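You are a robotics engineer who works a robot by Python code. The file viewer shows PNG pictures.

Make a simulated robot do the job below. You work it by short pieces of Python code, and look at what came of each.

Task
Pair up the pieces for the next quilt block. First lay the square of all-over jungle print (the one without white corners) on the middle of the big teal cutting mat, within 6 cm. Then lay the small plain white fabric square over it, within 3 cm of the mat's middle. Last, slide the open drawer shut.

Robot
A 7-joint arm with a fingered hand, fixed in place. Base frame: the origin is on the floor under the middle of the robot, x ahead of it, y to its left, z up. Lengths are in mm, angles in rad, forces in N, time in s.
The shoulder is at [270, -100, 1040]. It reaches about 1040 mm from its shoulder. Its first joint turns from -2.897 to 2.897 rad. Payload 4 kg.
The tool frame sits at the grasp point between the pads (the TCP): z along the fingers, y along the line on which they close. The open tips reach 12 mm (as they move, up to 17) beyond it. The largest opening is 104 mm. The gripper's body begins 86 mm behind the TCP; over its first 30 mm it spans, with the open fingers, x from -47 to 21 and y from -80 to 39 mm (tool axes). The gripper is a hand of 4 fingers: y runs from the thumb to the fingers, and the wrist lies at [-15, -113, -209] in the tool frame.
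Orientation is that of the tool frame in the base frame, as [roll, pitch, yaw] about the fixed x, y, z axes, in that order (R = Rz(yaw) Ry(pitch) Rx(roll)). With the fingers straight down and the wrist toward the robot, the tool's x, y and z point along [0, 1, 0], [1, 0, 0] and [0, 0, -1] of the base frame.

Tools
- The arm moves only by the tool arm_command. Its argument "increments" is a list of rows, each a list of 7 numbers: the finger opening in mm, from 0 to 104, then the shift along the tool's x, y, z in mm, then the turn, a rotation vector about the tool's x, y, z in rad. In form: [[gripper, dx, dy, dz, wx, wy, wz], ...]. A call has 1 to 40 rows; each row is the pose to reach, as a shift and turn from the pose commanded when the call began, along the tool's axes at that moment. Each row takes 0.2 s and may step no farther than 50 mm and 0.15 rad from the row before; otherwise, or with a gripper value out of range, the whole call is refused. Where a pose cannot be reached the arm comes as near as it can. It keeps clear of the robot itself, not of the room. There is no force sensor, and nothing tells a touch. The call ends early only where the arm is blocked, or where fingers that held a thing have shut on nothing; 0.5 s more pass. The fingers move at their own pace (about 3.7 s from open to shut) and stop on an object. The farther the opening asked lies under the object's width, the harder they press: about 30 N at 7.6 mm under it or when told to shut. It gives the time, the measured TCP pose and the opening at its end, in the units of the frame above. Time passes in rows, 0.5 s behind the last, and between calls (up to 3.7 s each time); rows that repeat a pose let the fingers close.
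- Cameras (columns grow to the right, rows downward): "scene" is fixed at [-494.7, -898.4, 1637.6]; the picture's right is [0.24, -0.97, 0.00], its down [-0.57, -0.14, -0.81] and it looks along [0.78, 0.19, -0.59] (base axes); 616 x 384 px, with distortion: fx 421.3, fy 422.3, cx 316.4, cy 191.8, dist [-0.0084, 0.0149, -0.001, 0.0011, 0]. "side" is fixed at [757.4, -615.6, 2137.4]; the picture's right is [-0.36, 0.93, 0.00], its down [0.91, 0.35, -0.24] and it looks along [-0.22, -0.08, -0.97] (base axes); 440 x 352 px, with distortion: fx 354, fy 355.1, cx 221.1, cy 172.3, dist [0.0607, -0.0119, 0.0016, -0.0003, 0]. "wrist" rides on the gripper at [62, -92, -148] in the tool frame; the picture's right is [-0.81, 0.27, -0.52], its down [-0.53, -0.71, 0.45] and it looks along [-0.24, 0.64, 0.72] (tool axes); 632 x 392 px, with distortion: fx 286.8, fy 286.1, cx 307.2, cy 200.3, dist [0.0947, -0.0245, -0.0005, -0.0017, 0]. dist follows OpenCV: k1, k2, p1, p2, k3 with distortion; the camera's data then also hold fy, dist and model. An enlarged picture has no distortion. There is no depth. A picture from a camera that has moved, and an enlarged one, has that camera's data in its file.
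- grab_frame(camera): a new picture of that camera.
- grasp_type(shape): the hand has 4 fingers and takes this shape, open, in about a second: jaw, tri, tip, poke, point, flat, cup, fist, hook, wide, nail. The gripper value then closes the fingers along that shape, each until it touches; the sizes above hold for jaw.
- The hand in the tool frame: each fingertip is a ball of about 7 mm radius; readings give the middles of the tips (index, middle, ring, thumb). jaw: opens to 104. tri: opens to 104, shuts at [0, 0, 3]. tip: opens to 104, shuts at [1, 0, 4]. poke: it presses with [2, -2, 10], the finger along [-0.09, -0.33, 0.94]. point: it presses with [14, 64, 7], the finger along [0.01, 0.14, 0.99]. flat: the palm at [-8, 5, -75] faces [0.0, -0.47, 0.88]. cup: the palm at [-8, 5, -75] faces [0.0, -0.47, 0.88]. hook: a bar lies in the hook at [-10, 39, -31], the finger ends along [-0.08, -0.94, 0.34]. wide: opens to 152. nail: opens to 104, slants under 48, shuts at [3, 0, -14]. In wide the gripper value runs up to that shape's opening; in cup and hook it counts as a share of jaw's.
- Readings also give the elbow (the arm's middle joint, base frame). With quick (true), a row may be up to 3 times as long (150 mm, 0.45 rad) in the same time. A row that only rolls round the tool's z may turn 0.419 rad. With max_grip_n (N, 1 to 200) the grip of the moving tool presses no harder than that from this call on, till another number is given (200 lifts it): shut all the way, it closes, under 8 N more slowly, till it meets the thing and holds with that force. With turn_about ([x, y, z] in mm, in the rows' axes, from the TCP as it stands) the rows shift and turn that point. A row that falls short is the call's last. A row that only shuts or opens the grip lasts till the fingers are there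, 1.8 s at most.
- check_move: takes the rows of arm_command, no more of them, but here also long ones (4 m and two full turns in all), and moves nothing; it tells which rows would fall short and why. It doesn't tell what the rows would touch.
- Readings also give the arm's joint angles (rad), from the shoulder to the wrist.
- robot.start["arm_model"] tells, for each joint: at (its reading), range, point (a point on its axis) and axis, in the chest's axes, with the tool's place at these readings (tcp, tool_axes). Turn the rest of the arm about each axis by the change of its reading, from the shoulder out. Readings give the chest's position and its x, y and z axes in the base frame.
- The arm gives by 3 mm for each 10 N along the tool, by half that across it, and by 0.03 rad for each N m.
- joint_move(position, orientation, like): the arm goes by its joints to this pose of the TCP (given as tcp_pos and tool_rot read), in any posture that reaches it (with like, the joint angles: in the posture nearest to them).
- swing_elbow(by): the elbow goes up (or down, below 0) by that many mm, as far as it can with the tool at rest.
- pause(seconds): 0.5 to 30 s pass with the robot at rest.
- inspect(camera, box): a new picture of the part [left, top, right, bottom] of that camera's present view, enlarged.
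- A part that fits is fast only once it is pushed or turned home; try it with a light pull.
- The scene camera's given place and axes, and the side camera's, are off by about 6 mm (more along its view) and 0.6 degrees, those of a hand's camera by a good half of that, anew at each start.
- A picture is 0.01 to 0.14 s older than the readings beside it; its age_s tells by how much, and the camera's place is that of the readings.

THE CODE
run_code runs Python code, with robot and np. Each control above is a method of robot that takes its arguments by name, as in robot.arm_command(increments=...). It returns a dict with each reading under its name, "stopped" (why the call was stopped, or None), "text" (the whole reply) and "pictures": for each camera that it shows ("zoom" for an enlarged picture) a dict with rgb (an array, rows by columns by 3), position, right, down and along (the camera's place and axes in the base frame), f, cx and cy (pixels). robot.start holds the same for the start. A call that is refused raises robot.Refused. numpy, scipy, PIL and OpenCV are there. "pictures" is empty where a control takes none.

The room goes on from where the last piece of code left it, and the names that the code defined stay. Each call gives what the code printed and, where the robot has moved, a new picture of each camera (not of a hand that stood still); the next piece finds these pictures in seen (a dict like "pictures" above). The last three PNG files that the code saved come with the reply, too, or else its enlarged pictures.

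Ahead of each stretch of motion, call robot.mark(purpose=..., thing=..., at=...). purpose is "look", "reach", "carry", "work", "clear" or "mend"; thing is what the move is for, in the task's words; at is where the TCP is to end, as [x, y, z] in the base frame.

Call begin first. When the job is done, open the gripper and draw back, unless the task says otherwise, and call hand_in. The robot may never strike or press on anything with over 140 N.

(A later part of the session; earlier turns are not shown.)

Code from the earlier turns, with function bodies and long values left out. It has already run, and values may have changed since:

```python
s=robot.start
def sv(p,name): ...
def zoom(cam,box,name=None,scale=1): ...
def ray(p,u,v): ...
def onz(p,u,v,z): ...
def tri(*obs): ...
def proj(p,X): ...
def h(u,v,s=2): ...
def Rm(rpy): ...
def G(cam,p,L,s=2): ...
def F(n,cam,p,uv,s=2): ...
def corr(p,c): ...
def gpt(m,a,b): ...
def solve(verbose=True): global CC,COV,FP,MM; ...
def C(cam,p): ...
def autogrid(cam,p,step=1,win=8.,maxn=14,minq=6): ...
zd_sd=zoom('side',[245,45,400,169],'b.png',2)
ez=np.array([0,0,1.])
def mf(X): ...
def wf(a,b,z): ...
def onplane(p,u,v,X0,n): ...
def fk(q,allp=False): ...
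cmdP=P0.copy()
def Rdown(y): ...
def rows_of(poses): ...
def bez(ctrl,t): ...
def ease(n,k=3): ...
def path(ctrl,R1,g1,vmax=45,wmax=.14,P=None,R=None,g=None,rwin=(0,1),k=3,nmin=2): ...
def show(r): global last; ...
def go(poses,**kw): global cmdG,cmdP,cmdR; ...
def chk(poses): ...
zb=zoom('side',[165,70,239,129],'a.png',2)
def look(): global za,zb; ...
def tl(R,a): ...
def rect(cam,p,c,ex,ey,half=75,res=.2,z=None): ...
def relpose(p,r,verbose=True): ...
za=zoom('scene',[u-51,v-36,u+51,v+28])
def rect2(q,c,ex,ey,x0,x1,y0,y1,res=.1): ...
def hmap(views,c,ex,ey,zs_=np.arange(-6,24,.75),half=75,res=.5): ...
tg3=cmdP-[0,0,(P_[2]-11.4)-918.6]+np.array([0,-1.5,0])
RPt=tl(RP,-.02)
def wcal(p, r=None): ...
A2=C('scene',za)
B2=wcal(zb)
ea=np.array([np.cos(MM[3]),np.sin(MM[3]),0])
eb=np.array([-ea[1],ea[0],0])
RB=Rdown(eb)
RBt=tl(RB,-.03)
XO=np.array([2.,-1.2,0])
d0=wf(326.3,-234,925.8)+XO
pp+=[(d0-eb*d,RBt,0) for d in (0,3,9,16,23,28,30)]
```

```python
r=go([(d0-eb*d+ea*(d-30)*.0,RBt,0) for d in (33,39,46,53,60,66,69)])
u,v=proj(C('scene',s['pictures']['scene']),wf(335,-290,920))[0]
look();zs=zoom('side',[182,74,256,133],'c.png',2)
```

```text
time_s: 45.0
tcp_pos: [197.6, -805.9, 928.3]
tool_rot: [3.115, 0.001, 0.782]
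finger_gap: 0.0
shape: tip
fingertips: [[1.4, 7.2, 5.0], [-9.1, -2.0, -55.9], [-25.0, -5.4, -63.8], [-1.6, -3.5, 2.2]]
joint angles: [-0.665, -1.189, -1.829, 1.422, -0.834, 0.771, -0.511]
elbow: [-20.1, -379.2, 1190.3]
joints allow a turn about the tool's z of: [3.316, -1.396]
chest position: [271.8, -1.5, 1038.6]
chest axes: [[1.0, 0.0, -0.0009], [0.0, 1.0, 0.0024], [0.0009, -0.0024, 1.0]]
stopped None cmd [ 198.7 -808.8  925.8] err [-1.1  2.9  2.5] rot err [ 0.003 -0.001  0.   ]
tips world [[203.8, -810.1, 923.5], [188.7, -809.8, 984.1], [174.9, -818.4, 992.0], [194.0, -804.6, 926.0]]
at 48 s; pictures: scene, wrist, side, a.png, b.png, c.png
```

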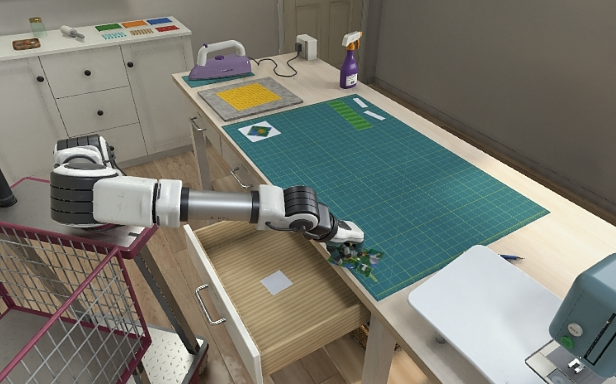

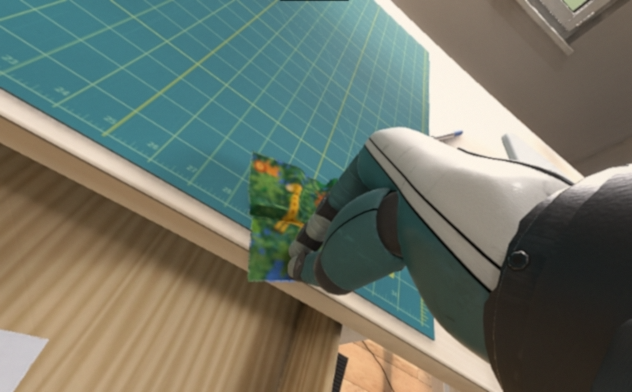

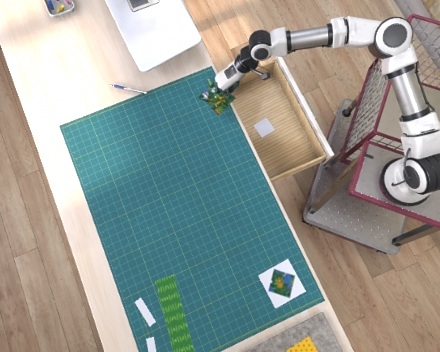

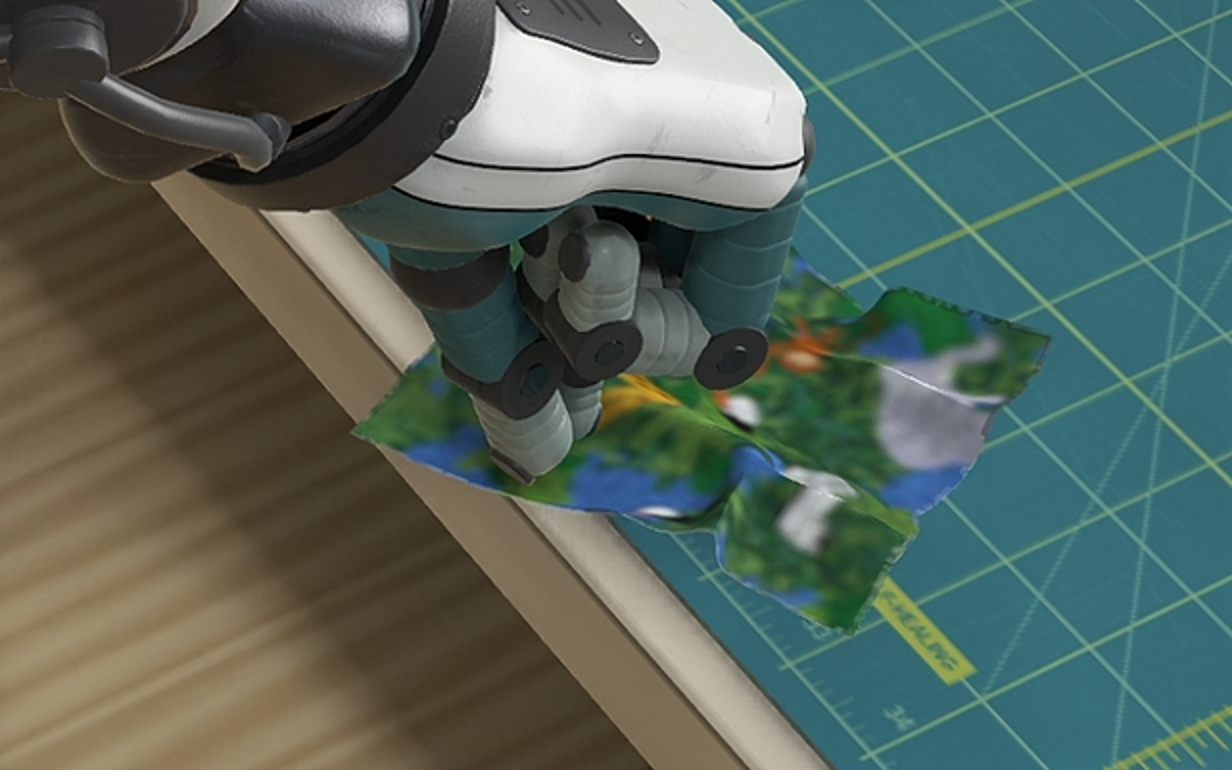

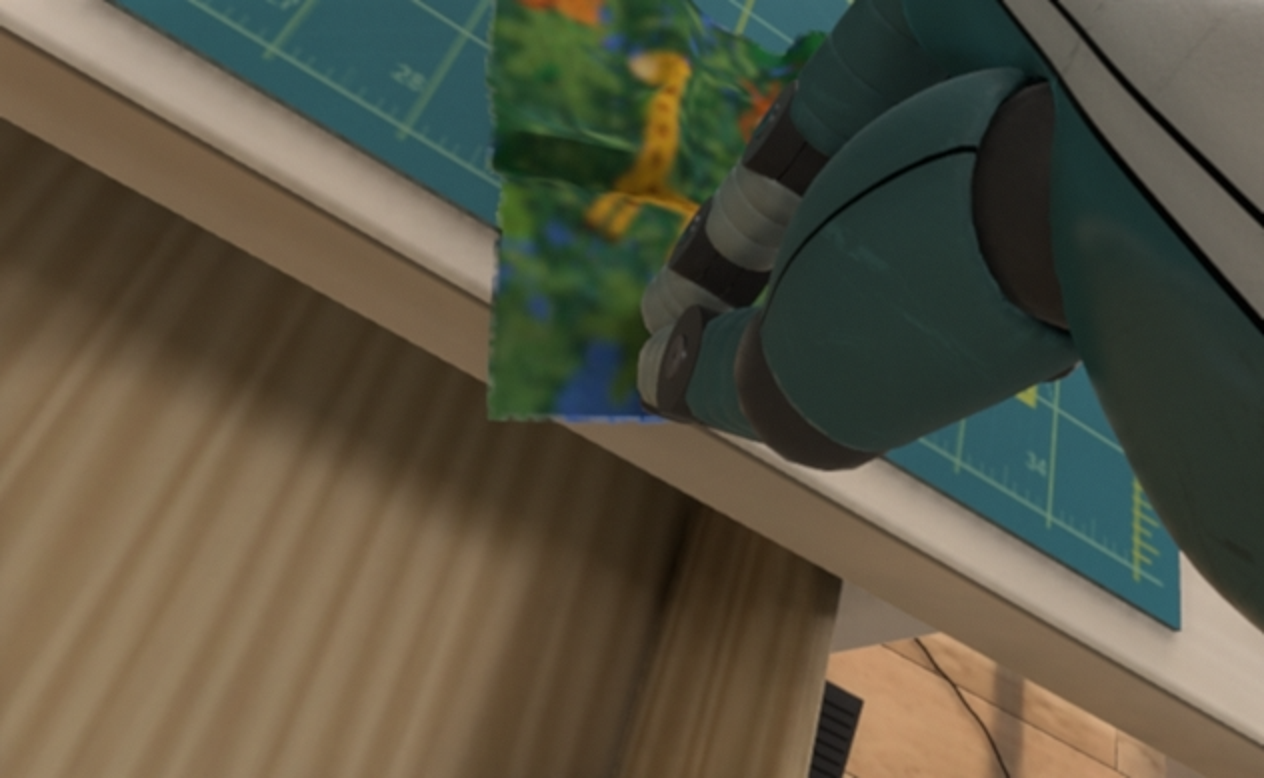

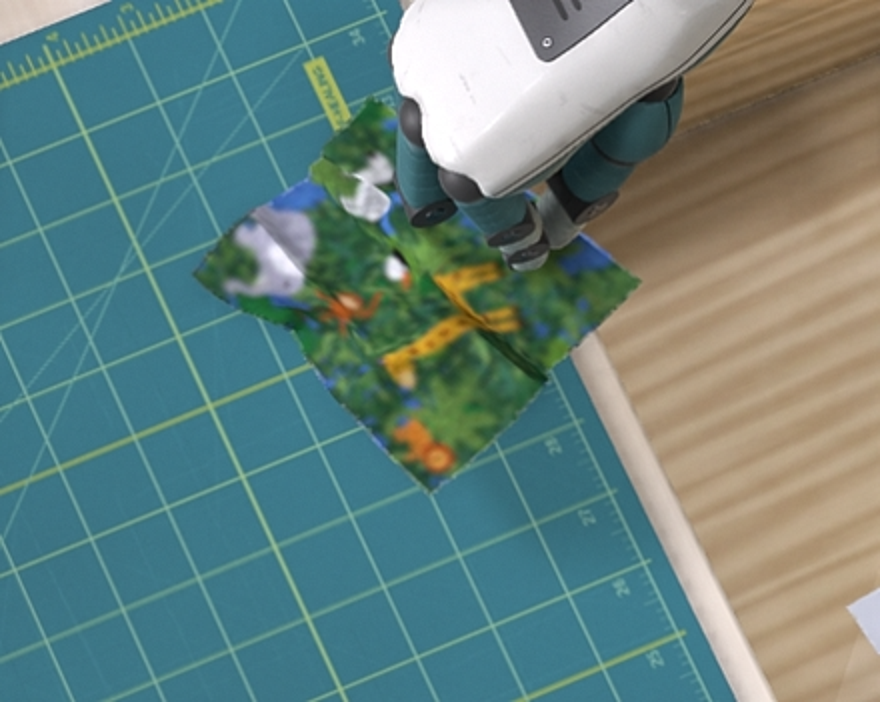

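```python
r=go([(d0-eb*d-[0,0,dz],RBt,0) for d,dz in ((72,.3),(76,1),(79,1.6),(82,1.8))])
look();zs=zoom('side',[182,74,256,133],'c.png',2)
```

```text
time_s: 50.9
tcp_pos: [189.1, -798.9, 926.4]
tool_rot: [3.115, 0.001, 0.782]
finger_gap: 0.0
shape: tip
fingertips: [[2.6, 4.3, 4.1], [-9.0, -4.5, -56.4], [-25.6, -5.9, -62.9], [-1.6, -5.1, 4.0]]
joint angles: [-0.637, -1.189, -1.826, 1.447, -0.834, 0.766, -0.518]
elbow: [-29.7, -367.7, 1188.4]
joints allow a turn about the tool's z of: [3.316, -1.396]
chest position: [271.8, -1.4, 1038.6]
chest axes: [[1.0, 0.0, -0.0009], [0.0, 1.0, 0.0024], [0.0009, -0.0024, 1.0]]
stopped None cmd [ 189.6 -799.5  924. ] err [-0.5  0.6  2.4] rot err [ 0.003 -0.001  0.   ]
tips world [[194.0, -800.2, 922.4], [178.5, -800.9, 982.7], [165.6, -811.5, 989.1], [184.4, -796.5, 922.3]]
at 51 s; pictures: scene, wrist, side, a.png, b.png, c.png
```

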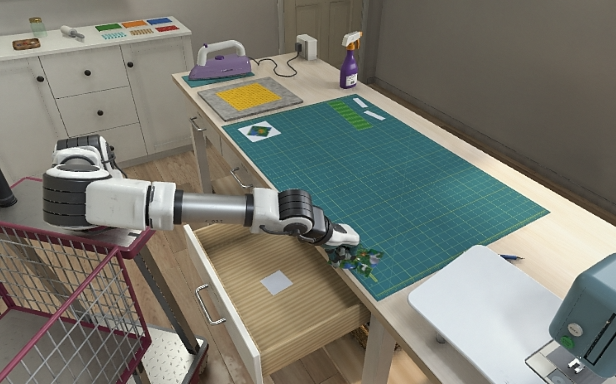

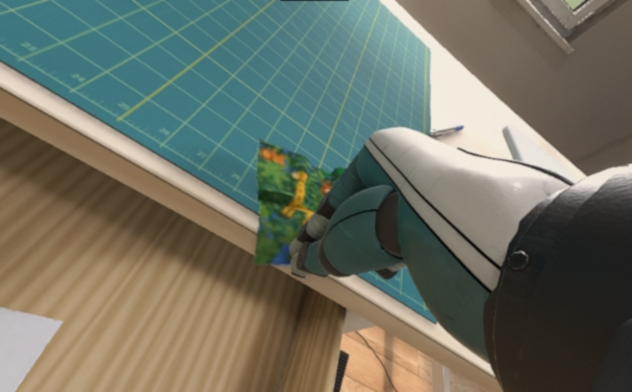

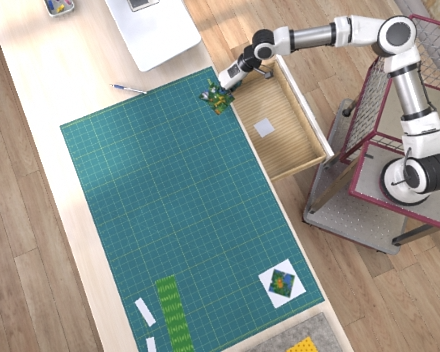

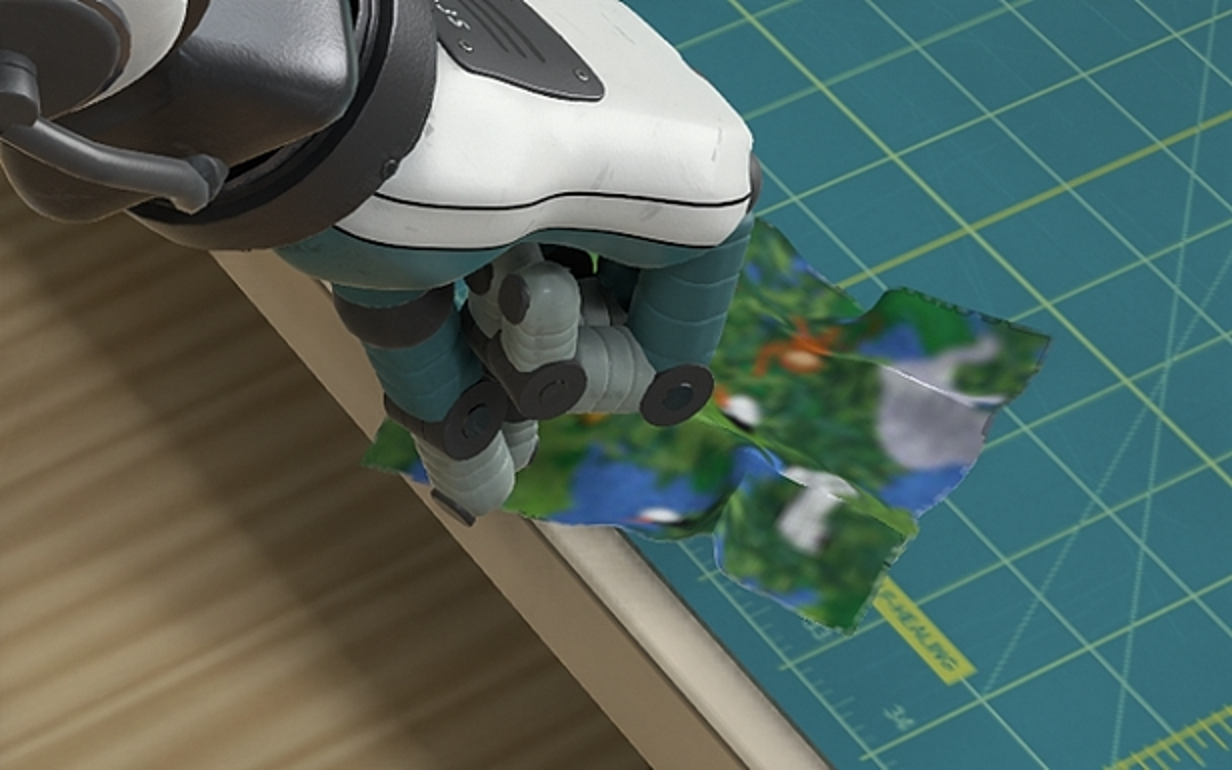

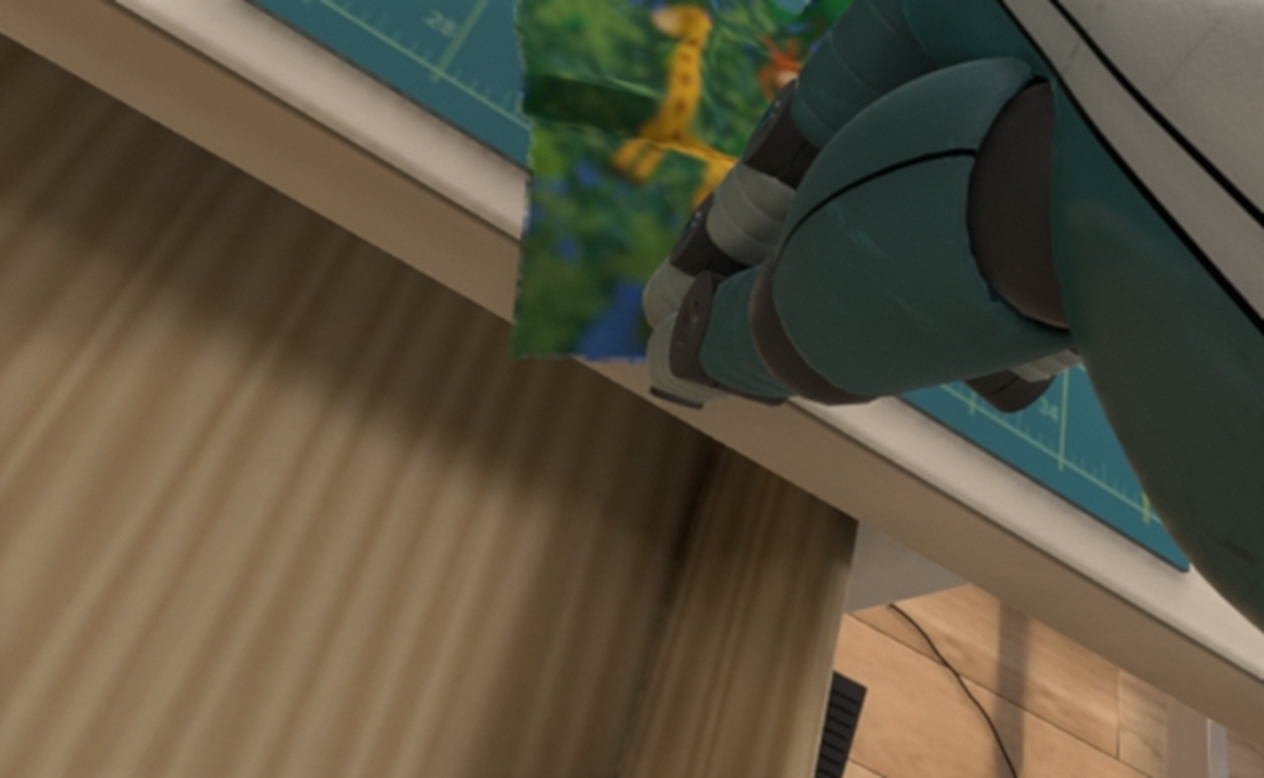

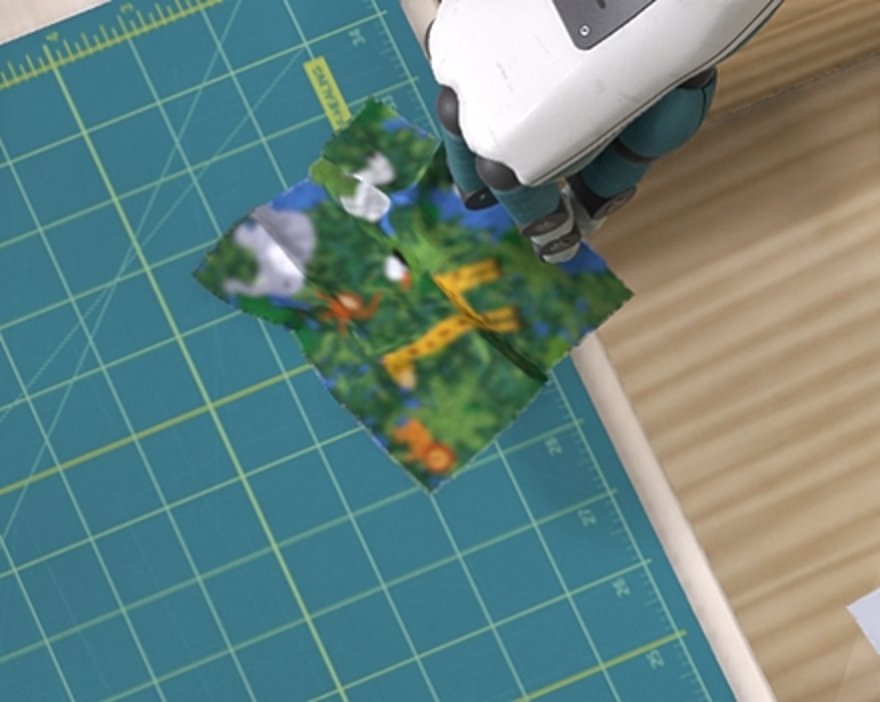

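```python
A2=C('scene',za);B2=wcal(zb)
X,e=tri((A2,*h(361,464)),(B2,*h(512,357)),(C('side',zs),*h(635,292)));print(mf(X),e)
RE=tl(RB,-np.pi/4)
aP=mf(X)[0]+3
e0=wf(aP,-334,925)+XO
robot.mark(purpose='mend',thing='square of all-over jungle print',at=[float(x) for x in wf(aP,-315,928)])
st=cmdP.copy()
pp=[(st+[0,0,6],RBt,4)]
pp+=path([st+[0,0,35],e0+[0,0,40]-10*eb,e0],RE,40,P=pp[0][0],R=RBt,g=8,vmax=16,k=2,wmax=.12)
for P,R,g in pp: print(mf(P),mf(P+R@[0,-g/2-7.5,3]),mf(P+R@[0,g/2+7.5,4]),mf(P+R@[-15,-113,-209]),round(g))
c=chk(pp)
```

```text
wrist 31 [-0.641  1.387] [0.106 0.375]
read [189.1, -798.9, 926.4] seen [ 188.3 -798.8  926.2] drot [ 0.001  0.001 -0.001] tip bottoms [np.float64(915.2), np.float64(975.4), np.float64(981.9), np.float64(914.0)] rms 0.16
[ 303.4 -329.7  906.8] [0.2, 0.1, 0.1]
[ 325.7 -313.7  930. ] [ 325.7 -323.1  926.7] [ 325.7 -304.1  926.3] [ 340.7 -433.  1135.5] 4
[ 325.6 -313.9  934.1] [ 325.6 -326.2  930.2] [ 325.6 -301.2  931.1] [ 340.6 -442.7 1133.8] 10
[ 324.4 -315.6  942.1] [ 324.4 -329.4  936.6] [ 324.4 -300.6  940.6] [ 339.4 -462.7 1128.7] 14
[ 320.7 -320.4  950.3] [ 320.7 -335.9  942.5] [ 320.7 -303.   951.3] [ 335.7 -488.4 1118.3] 19
[ 314.6 -327.8  953.3] [ 314.6 -344.5  942.8] [ 314.6 -308.3  957.3] [ 329.6 -514.4 1100.3] 24
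[ 309.1 -333.1  947. ] [ 309.1 -350.6  933.4] [ 309.1 -312.   954.6] [ 324.1 -535.7 1071.1] 29
[ 306.6 -333.8  937.1] [ 306.6 -351.6  920. ] [ 306.6 -311.8  948.6] [ 321.6 -549.6 1036.5] 34
[ 305.9 -332.6  929. ] [ 305.9 -350.2  909. ] [ 305.9 -310.4  943.9] [ 320.9 -556.9 1007.6] 38
[ 305.8 -331.7  925. ] [ 305.8 -349.1  903.4] [ 305.8 -309.5  941.6] [ 320.8 -559.4  992.9] 40
9 every row is in reach
fingertips at the last pose, as now bent (base frame): [[195.0, -774.0, 927.0], [154.0, -748.0, 964.0], [137.0, -754.0, 968.0], [187.0, -773.0, 921.0]]
at 51 s; pictures: scene, wrist, side, 139_zoom.png
```

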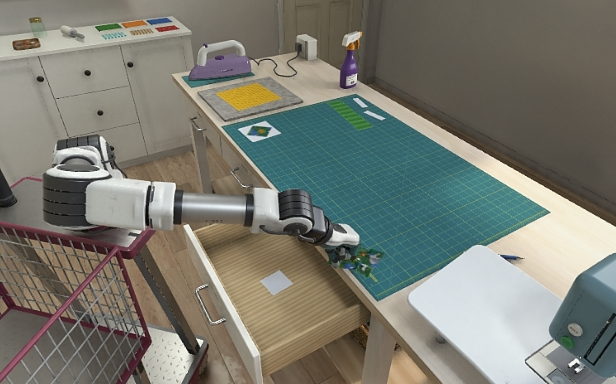

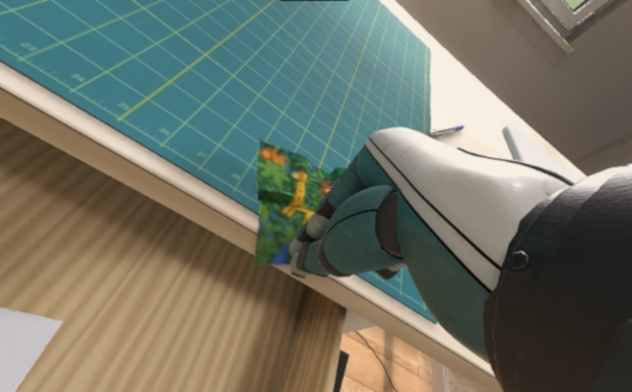

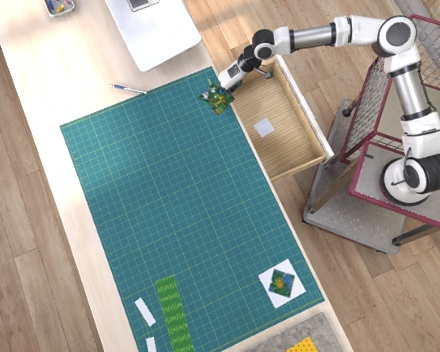

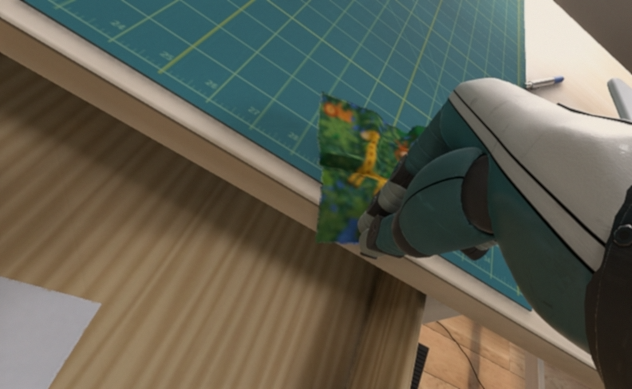

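```python
r=go(pp)
u,v=proj(C('scene',s['pictures']['scene']),wf(325,-305,920))[0]
look();zs=zoom('side',[186,74,260,133],'c.png',2)
```

```text
time_s: 53.4
tcp_pos: [190.4, -770.8, 925.6]
tool_rot: [2.357, -0.002, 0.784]
finger_gap: 38.9
shape: tip
fingertips: [[-0.3, 26.7, 3.7], [-8.6, -3.7, -46.8], [-24.6, -7.2, -55.0], [0.0, -27.7, 3.0]]
joint angles: [-0.33, -1.468, -1.778, 1.742, 0.319, 0.307, -1.876]
elbow: [-118.4, -271.9, 1074.9]
joints allow a turn about the tool's z of: [0.175, -2.618]
chest position: [271.6, -1.1, 1038.6]
chest axes: [[1.0, -0.0001, -0.0007], [0.0001, 1.0, 0.002], [0.0007, -0.002, 1.0]]
stopped None cmd [ 191.  -772.8  925. ] err [-0.6  2.   0.6] rot err [0.001 0.003 0.   ]
tips world [[205.4, -786.3, 941.8], [159.1, -751.6, 956.1], [141.9, -757.1, 959.4], [178.1, -758.4, 903.9]]
at 53 s; pictures: scene, wrist, side, a.png, b.png, c.png
```

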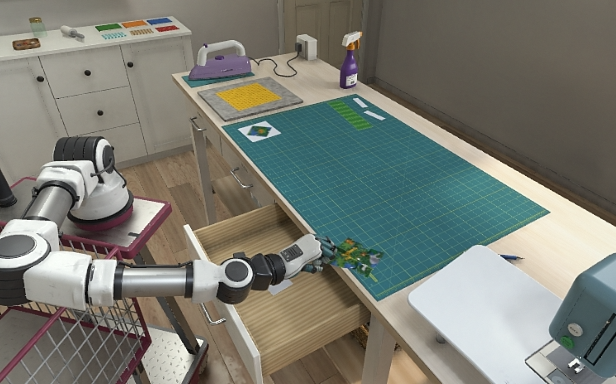

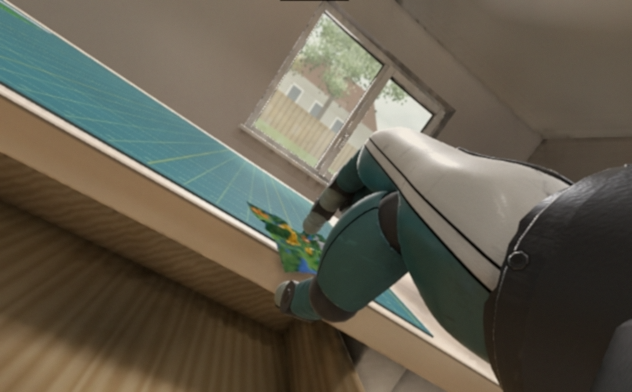

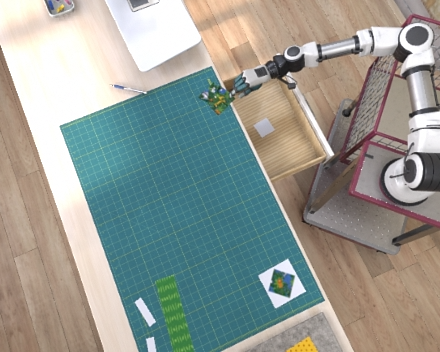

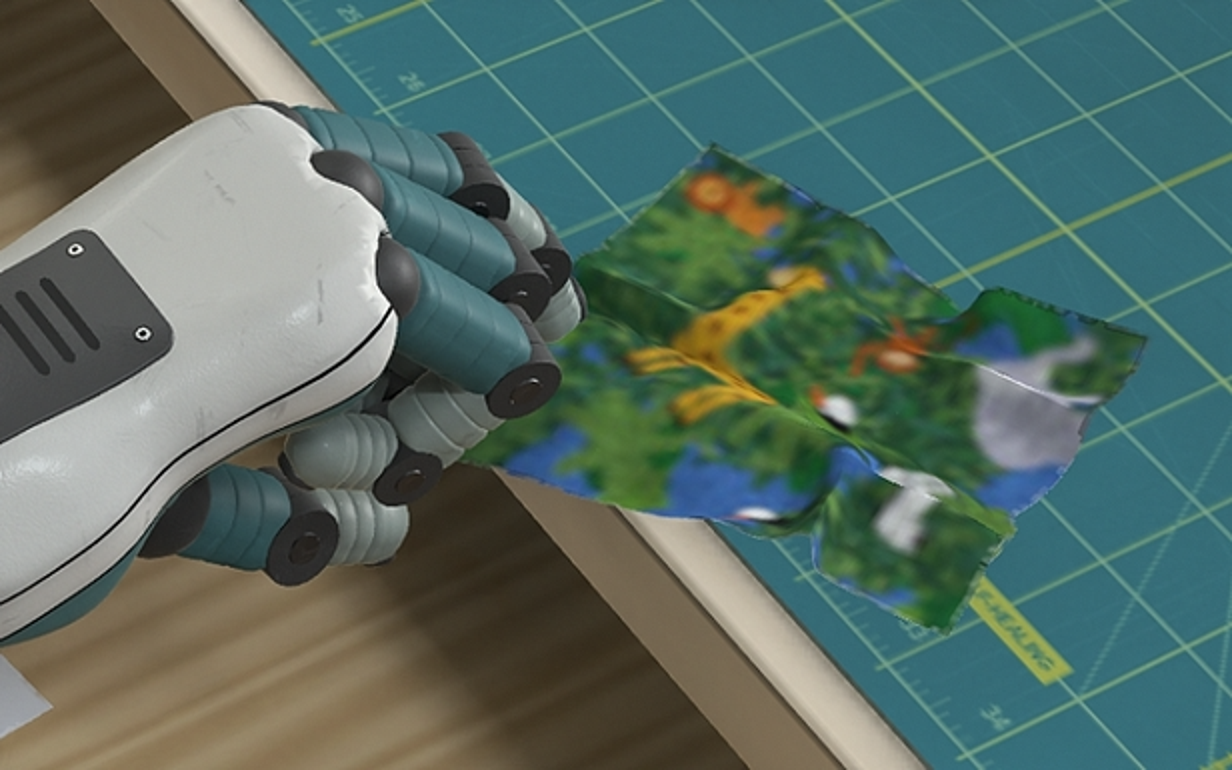

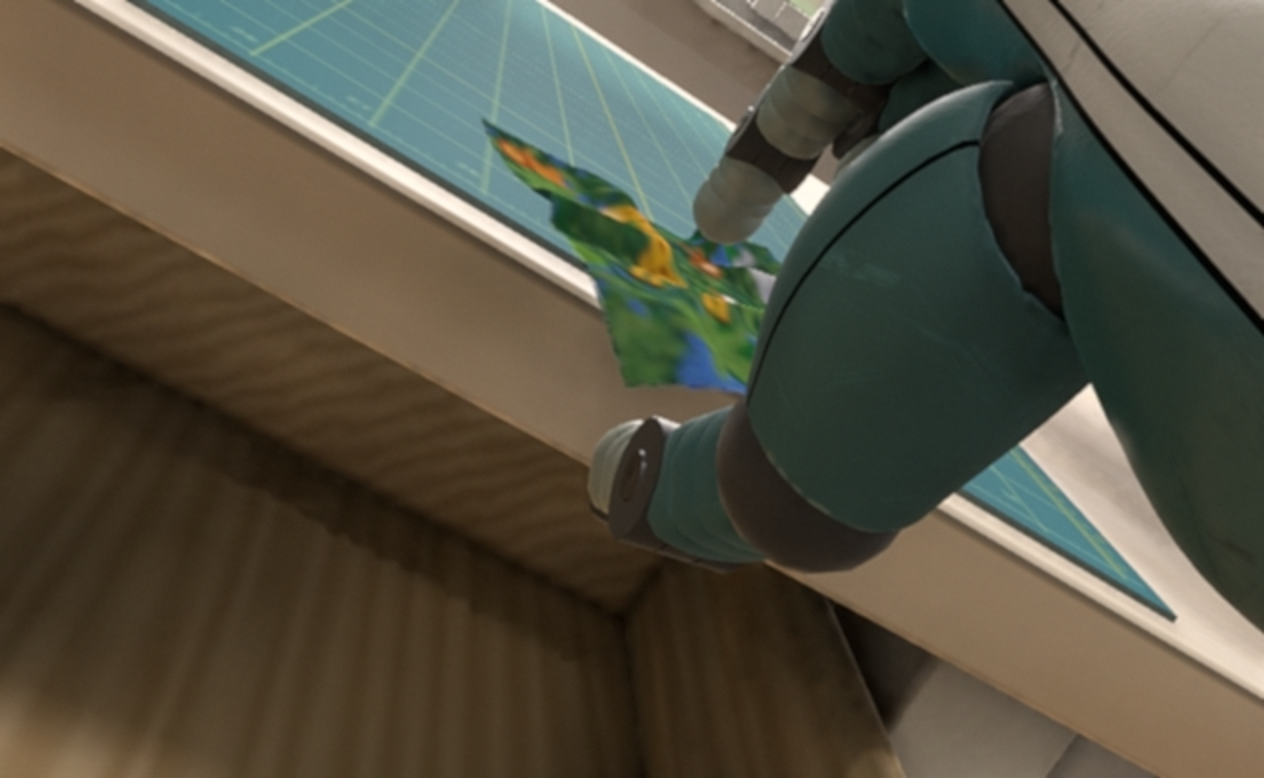

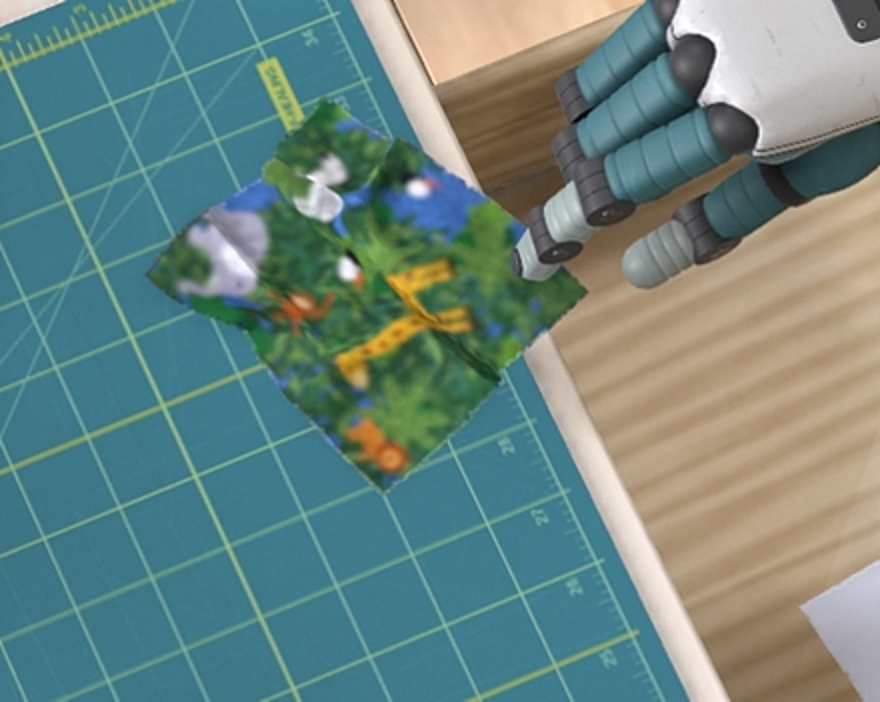

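```python
A2=C('scene',za);B2=C('wrist',zb);S2=C('side',zs)
X,e=tri((A2,*h(459,462)),(B2,*h(627,387)),(S2,*h(589,291)));print('corner',mf(X),e)
X,e=tri((A2,*h(372,527)),(S2,*h(648,264)));print('thumb seen',mf(X),e,'read',mf(np.array([178.1,-758.4,903.9])))
for q in [(100,15),(590,303),(1100,600)]: print('rim',mf(onz(B2,*h(*q),911.5)))
print('rim side',mf(onz(S2,*h(600,430),911.5)),'rim scene',mf(onz(A2,*h(760,660),911.5)),'under',mf(onplane(A2,*h(700,715),wf(0,-312.5,0),eb)))
sc_=C('scene',s['pictures']['scene']);sd_=C('side',s['pictures']['side'])
for z_ in (850,880,900,920,950): print(z_,onz(sc_,117,250,z_),onz(sc_,10,380,z_),onz(C('side',zd_sd),*h(720,120),z_),onz(C('side',zd_sd),*h(830,170),z_))
```

```text
corner [ 303.5 -329.8  908.2] [0.7, 0.5, 0.5]
thumb seen [ 306.3 -351.8  903.4] [0.6, 0.6] read [ 304.9 -351.   903.9]
rim [ 194.  -304.4  911.5]
rim [ 295.4 -305.   911.5]
rim [ 433.8 -303.7  911.5]
rim side [ 257.6 -313.1  911.5] rim scene [ 378.8 -310.2  911.5] under [ 365.2 -312.5  884.2]
850 [ 157.722 -218.186  850.   ] [-206.553 -234.243  850.   ] [-156.62  -320.985  850.   ] [-146.537 -238.716  850.   ]
880 [ 132.614 -244.317  880.   ] [-217.741 -259.761  880.   ] [-135.256 -327.858  880.   ] [-125.408 -247.51   880.   ]
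900 [ 115.875 -261.738  900.   ] [-225.2   -276.773  900.   ] [-121.013 -332.44   900.   ] [-111.322 -253.373  900.   ]
920 [  99.137 -279.159  920.   ] [-232.659 -293.785  920.   ] [-106.77  -337.021  920.   ] [ -97.236 -259.236  920.   ]
950 [  74.029 -305.291  950.   ] [-243.847 -319.303  950.   ] [ -85.405 -343.894  950.   ] [ -76.107 -268.03   950.   ]
at 53 s; pictures: none, as the robot has not moved
```

```python
def thumb_at(b,z,g,a=307.5):
    d=(a-305.5)*ea+(b+351.3)*eb+(z-903.7)*ez
    return (e0+d-RE[:,1]*(40-g)/2,RE,g)
pp=[thumb_at(*q) for q in [(-347,900,40),(-339,897,40),(-330,897,40),(-324.5,899,40),(-323,904,38),(-323,910,33),(-322,916,28),(-320.5,920,23),(-320,921,18)]]
r=go(pp,max_grip_n=8)
look();zs=zoom('side',[186,74,260,133],'c.png',2)
```

```text
time_s: 55.6
tcp_pos: [205.6, -789.3, 937.6]
tool_rot: [2.356, 0.001, 0.783]
finger_gap: 23.4
shape: tip
fingertips: [[0.9, 17.0, 3.4], [-9.7, -2.2, -46.4], [-24.6, -7.2, -55.0], [0.3, -16.7, 2.6]]
joint angles: [-0.384, -1.433, -1.791, 1.709, 0.414, 0.302, -1.929]
elbow: [-107.0, -296.1, 1089.7]
joints allow a turn about the tool's z of: [0.175, -2.618]
chest position: [271.7, -1.1, 1038.6]
chest axes: [[1.0, 0.0, -0.0007], [0.0, 1.0, 0.0021], [0.0007, -0.0021, 1.0]]
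stopped None cmd [ 206.2 -790.8  934.5] err [-0.6  1.5  3.1] rot err [-0.    -0.    -0.001]
tips world [[216.4, -798.9, 947.2], [174.5, -771.8, 968.9], [157.2, -775.5, 971.4], [198.8, -782.0, 924.0]]
at 56 s; pictures: scene, wrist, side, a.png, b.png, c.png
```

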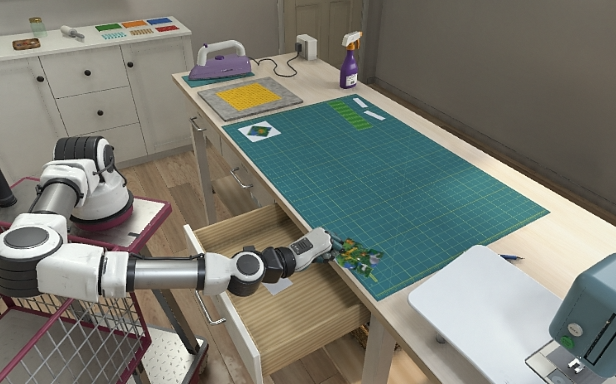

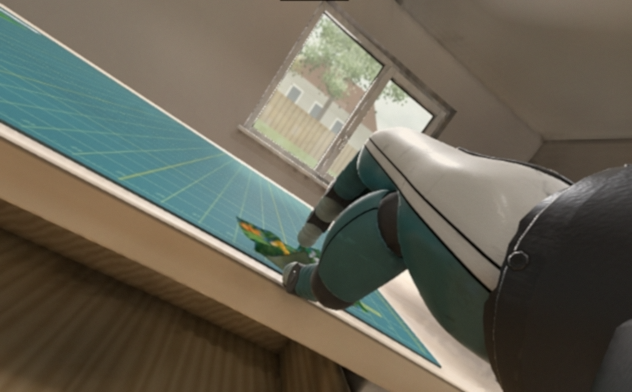

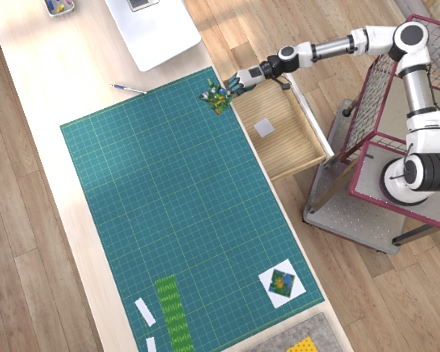

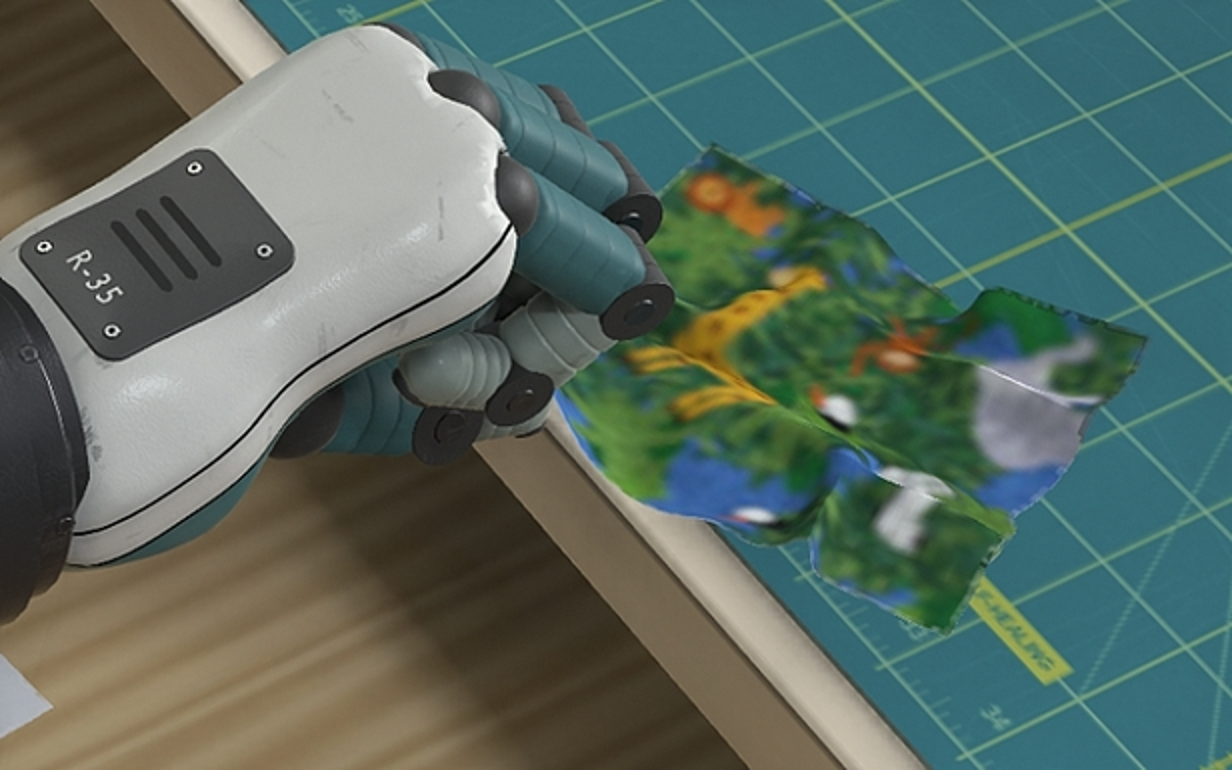

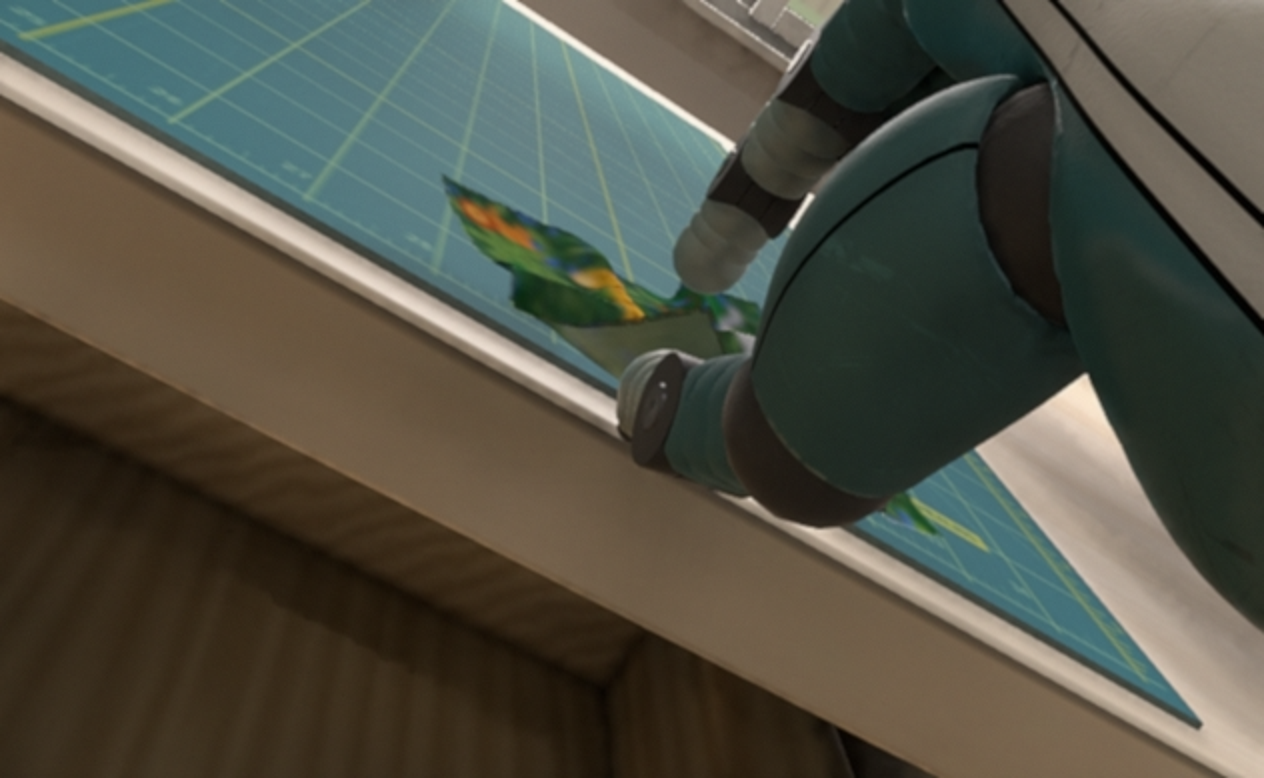

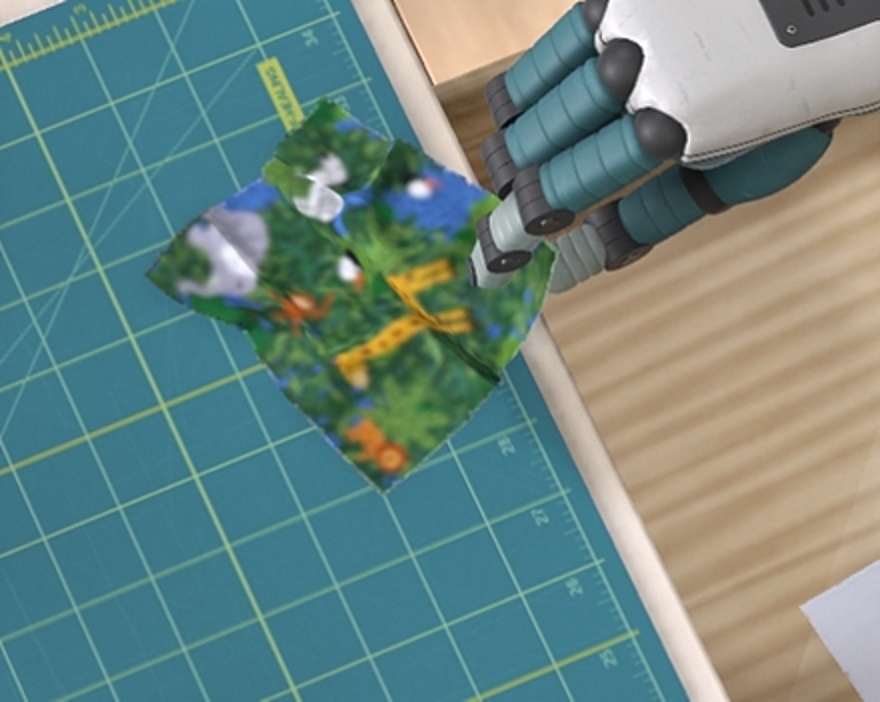

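```python
X,e=tri((C('wrist',zb),*h(706,307)),(C('side',zs),*h(557,246)));print('corner',mf(X),e,'tool',Rm(last['tool_rot']).T@(X-last['tcp_pos']))
st=cmdP.copy();g1=st-RE[:,1]*6+RE[:,2]*2.5
r=go([(st+(g1-st)*f,RE,g) for f,g in ((.35,12),(.7,7),(1,3),(1,0))],max_grip_n=6)
look();zs=zoom('side',[186,74,260,133],'c.png',2)
```

```text
corner [ 305.5 -319.1  942.6] [0.8, 0.8] tool [  1.599  -3.114 -10.19 ]
time_s: 57.3
tcp_pos: [203.1, -788.0, 930.3]
tool_rot: [2.356, 0.001, 0.783]
finger_gap: 7.3
shape: tip
fingertips: [[1.6, 7.5, 2.9], [-9.0, -4.0, -53.5], [-24.5, -6.7, -61.8], [0.9, -6.8, 2.5]]
joint angles: [-0.38, -1.443, -1.794, 1.707, 0.407, 0.304, -1.934]
elbow: [-107.1, -292.0, 1083.3]
joints allow a turn about the tool's z of: [0.175, -2.618]
chest position: [271.7, -1.2, 1038.6]
chest axes: [[1.0, 0.0, -0.0007], [0.0, 1.0, 0.0021], [0.0007, -0.0021, 1.0]]
stopped None cmd [ 204.4 -789.1  928.5] err [-1.3  1.1  1.8] rot err [-0.    -0.    -0.001]
tips world [[209.4, -792.1, 933.6], [168.1, -765.5, 965.3], [151.6, -770.9, 969.3], [201.6, -785.2, 923.7]]
at 57 s; pictures: scene, wrist, side, a.png, b.png, c.png
```

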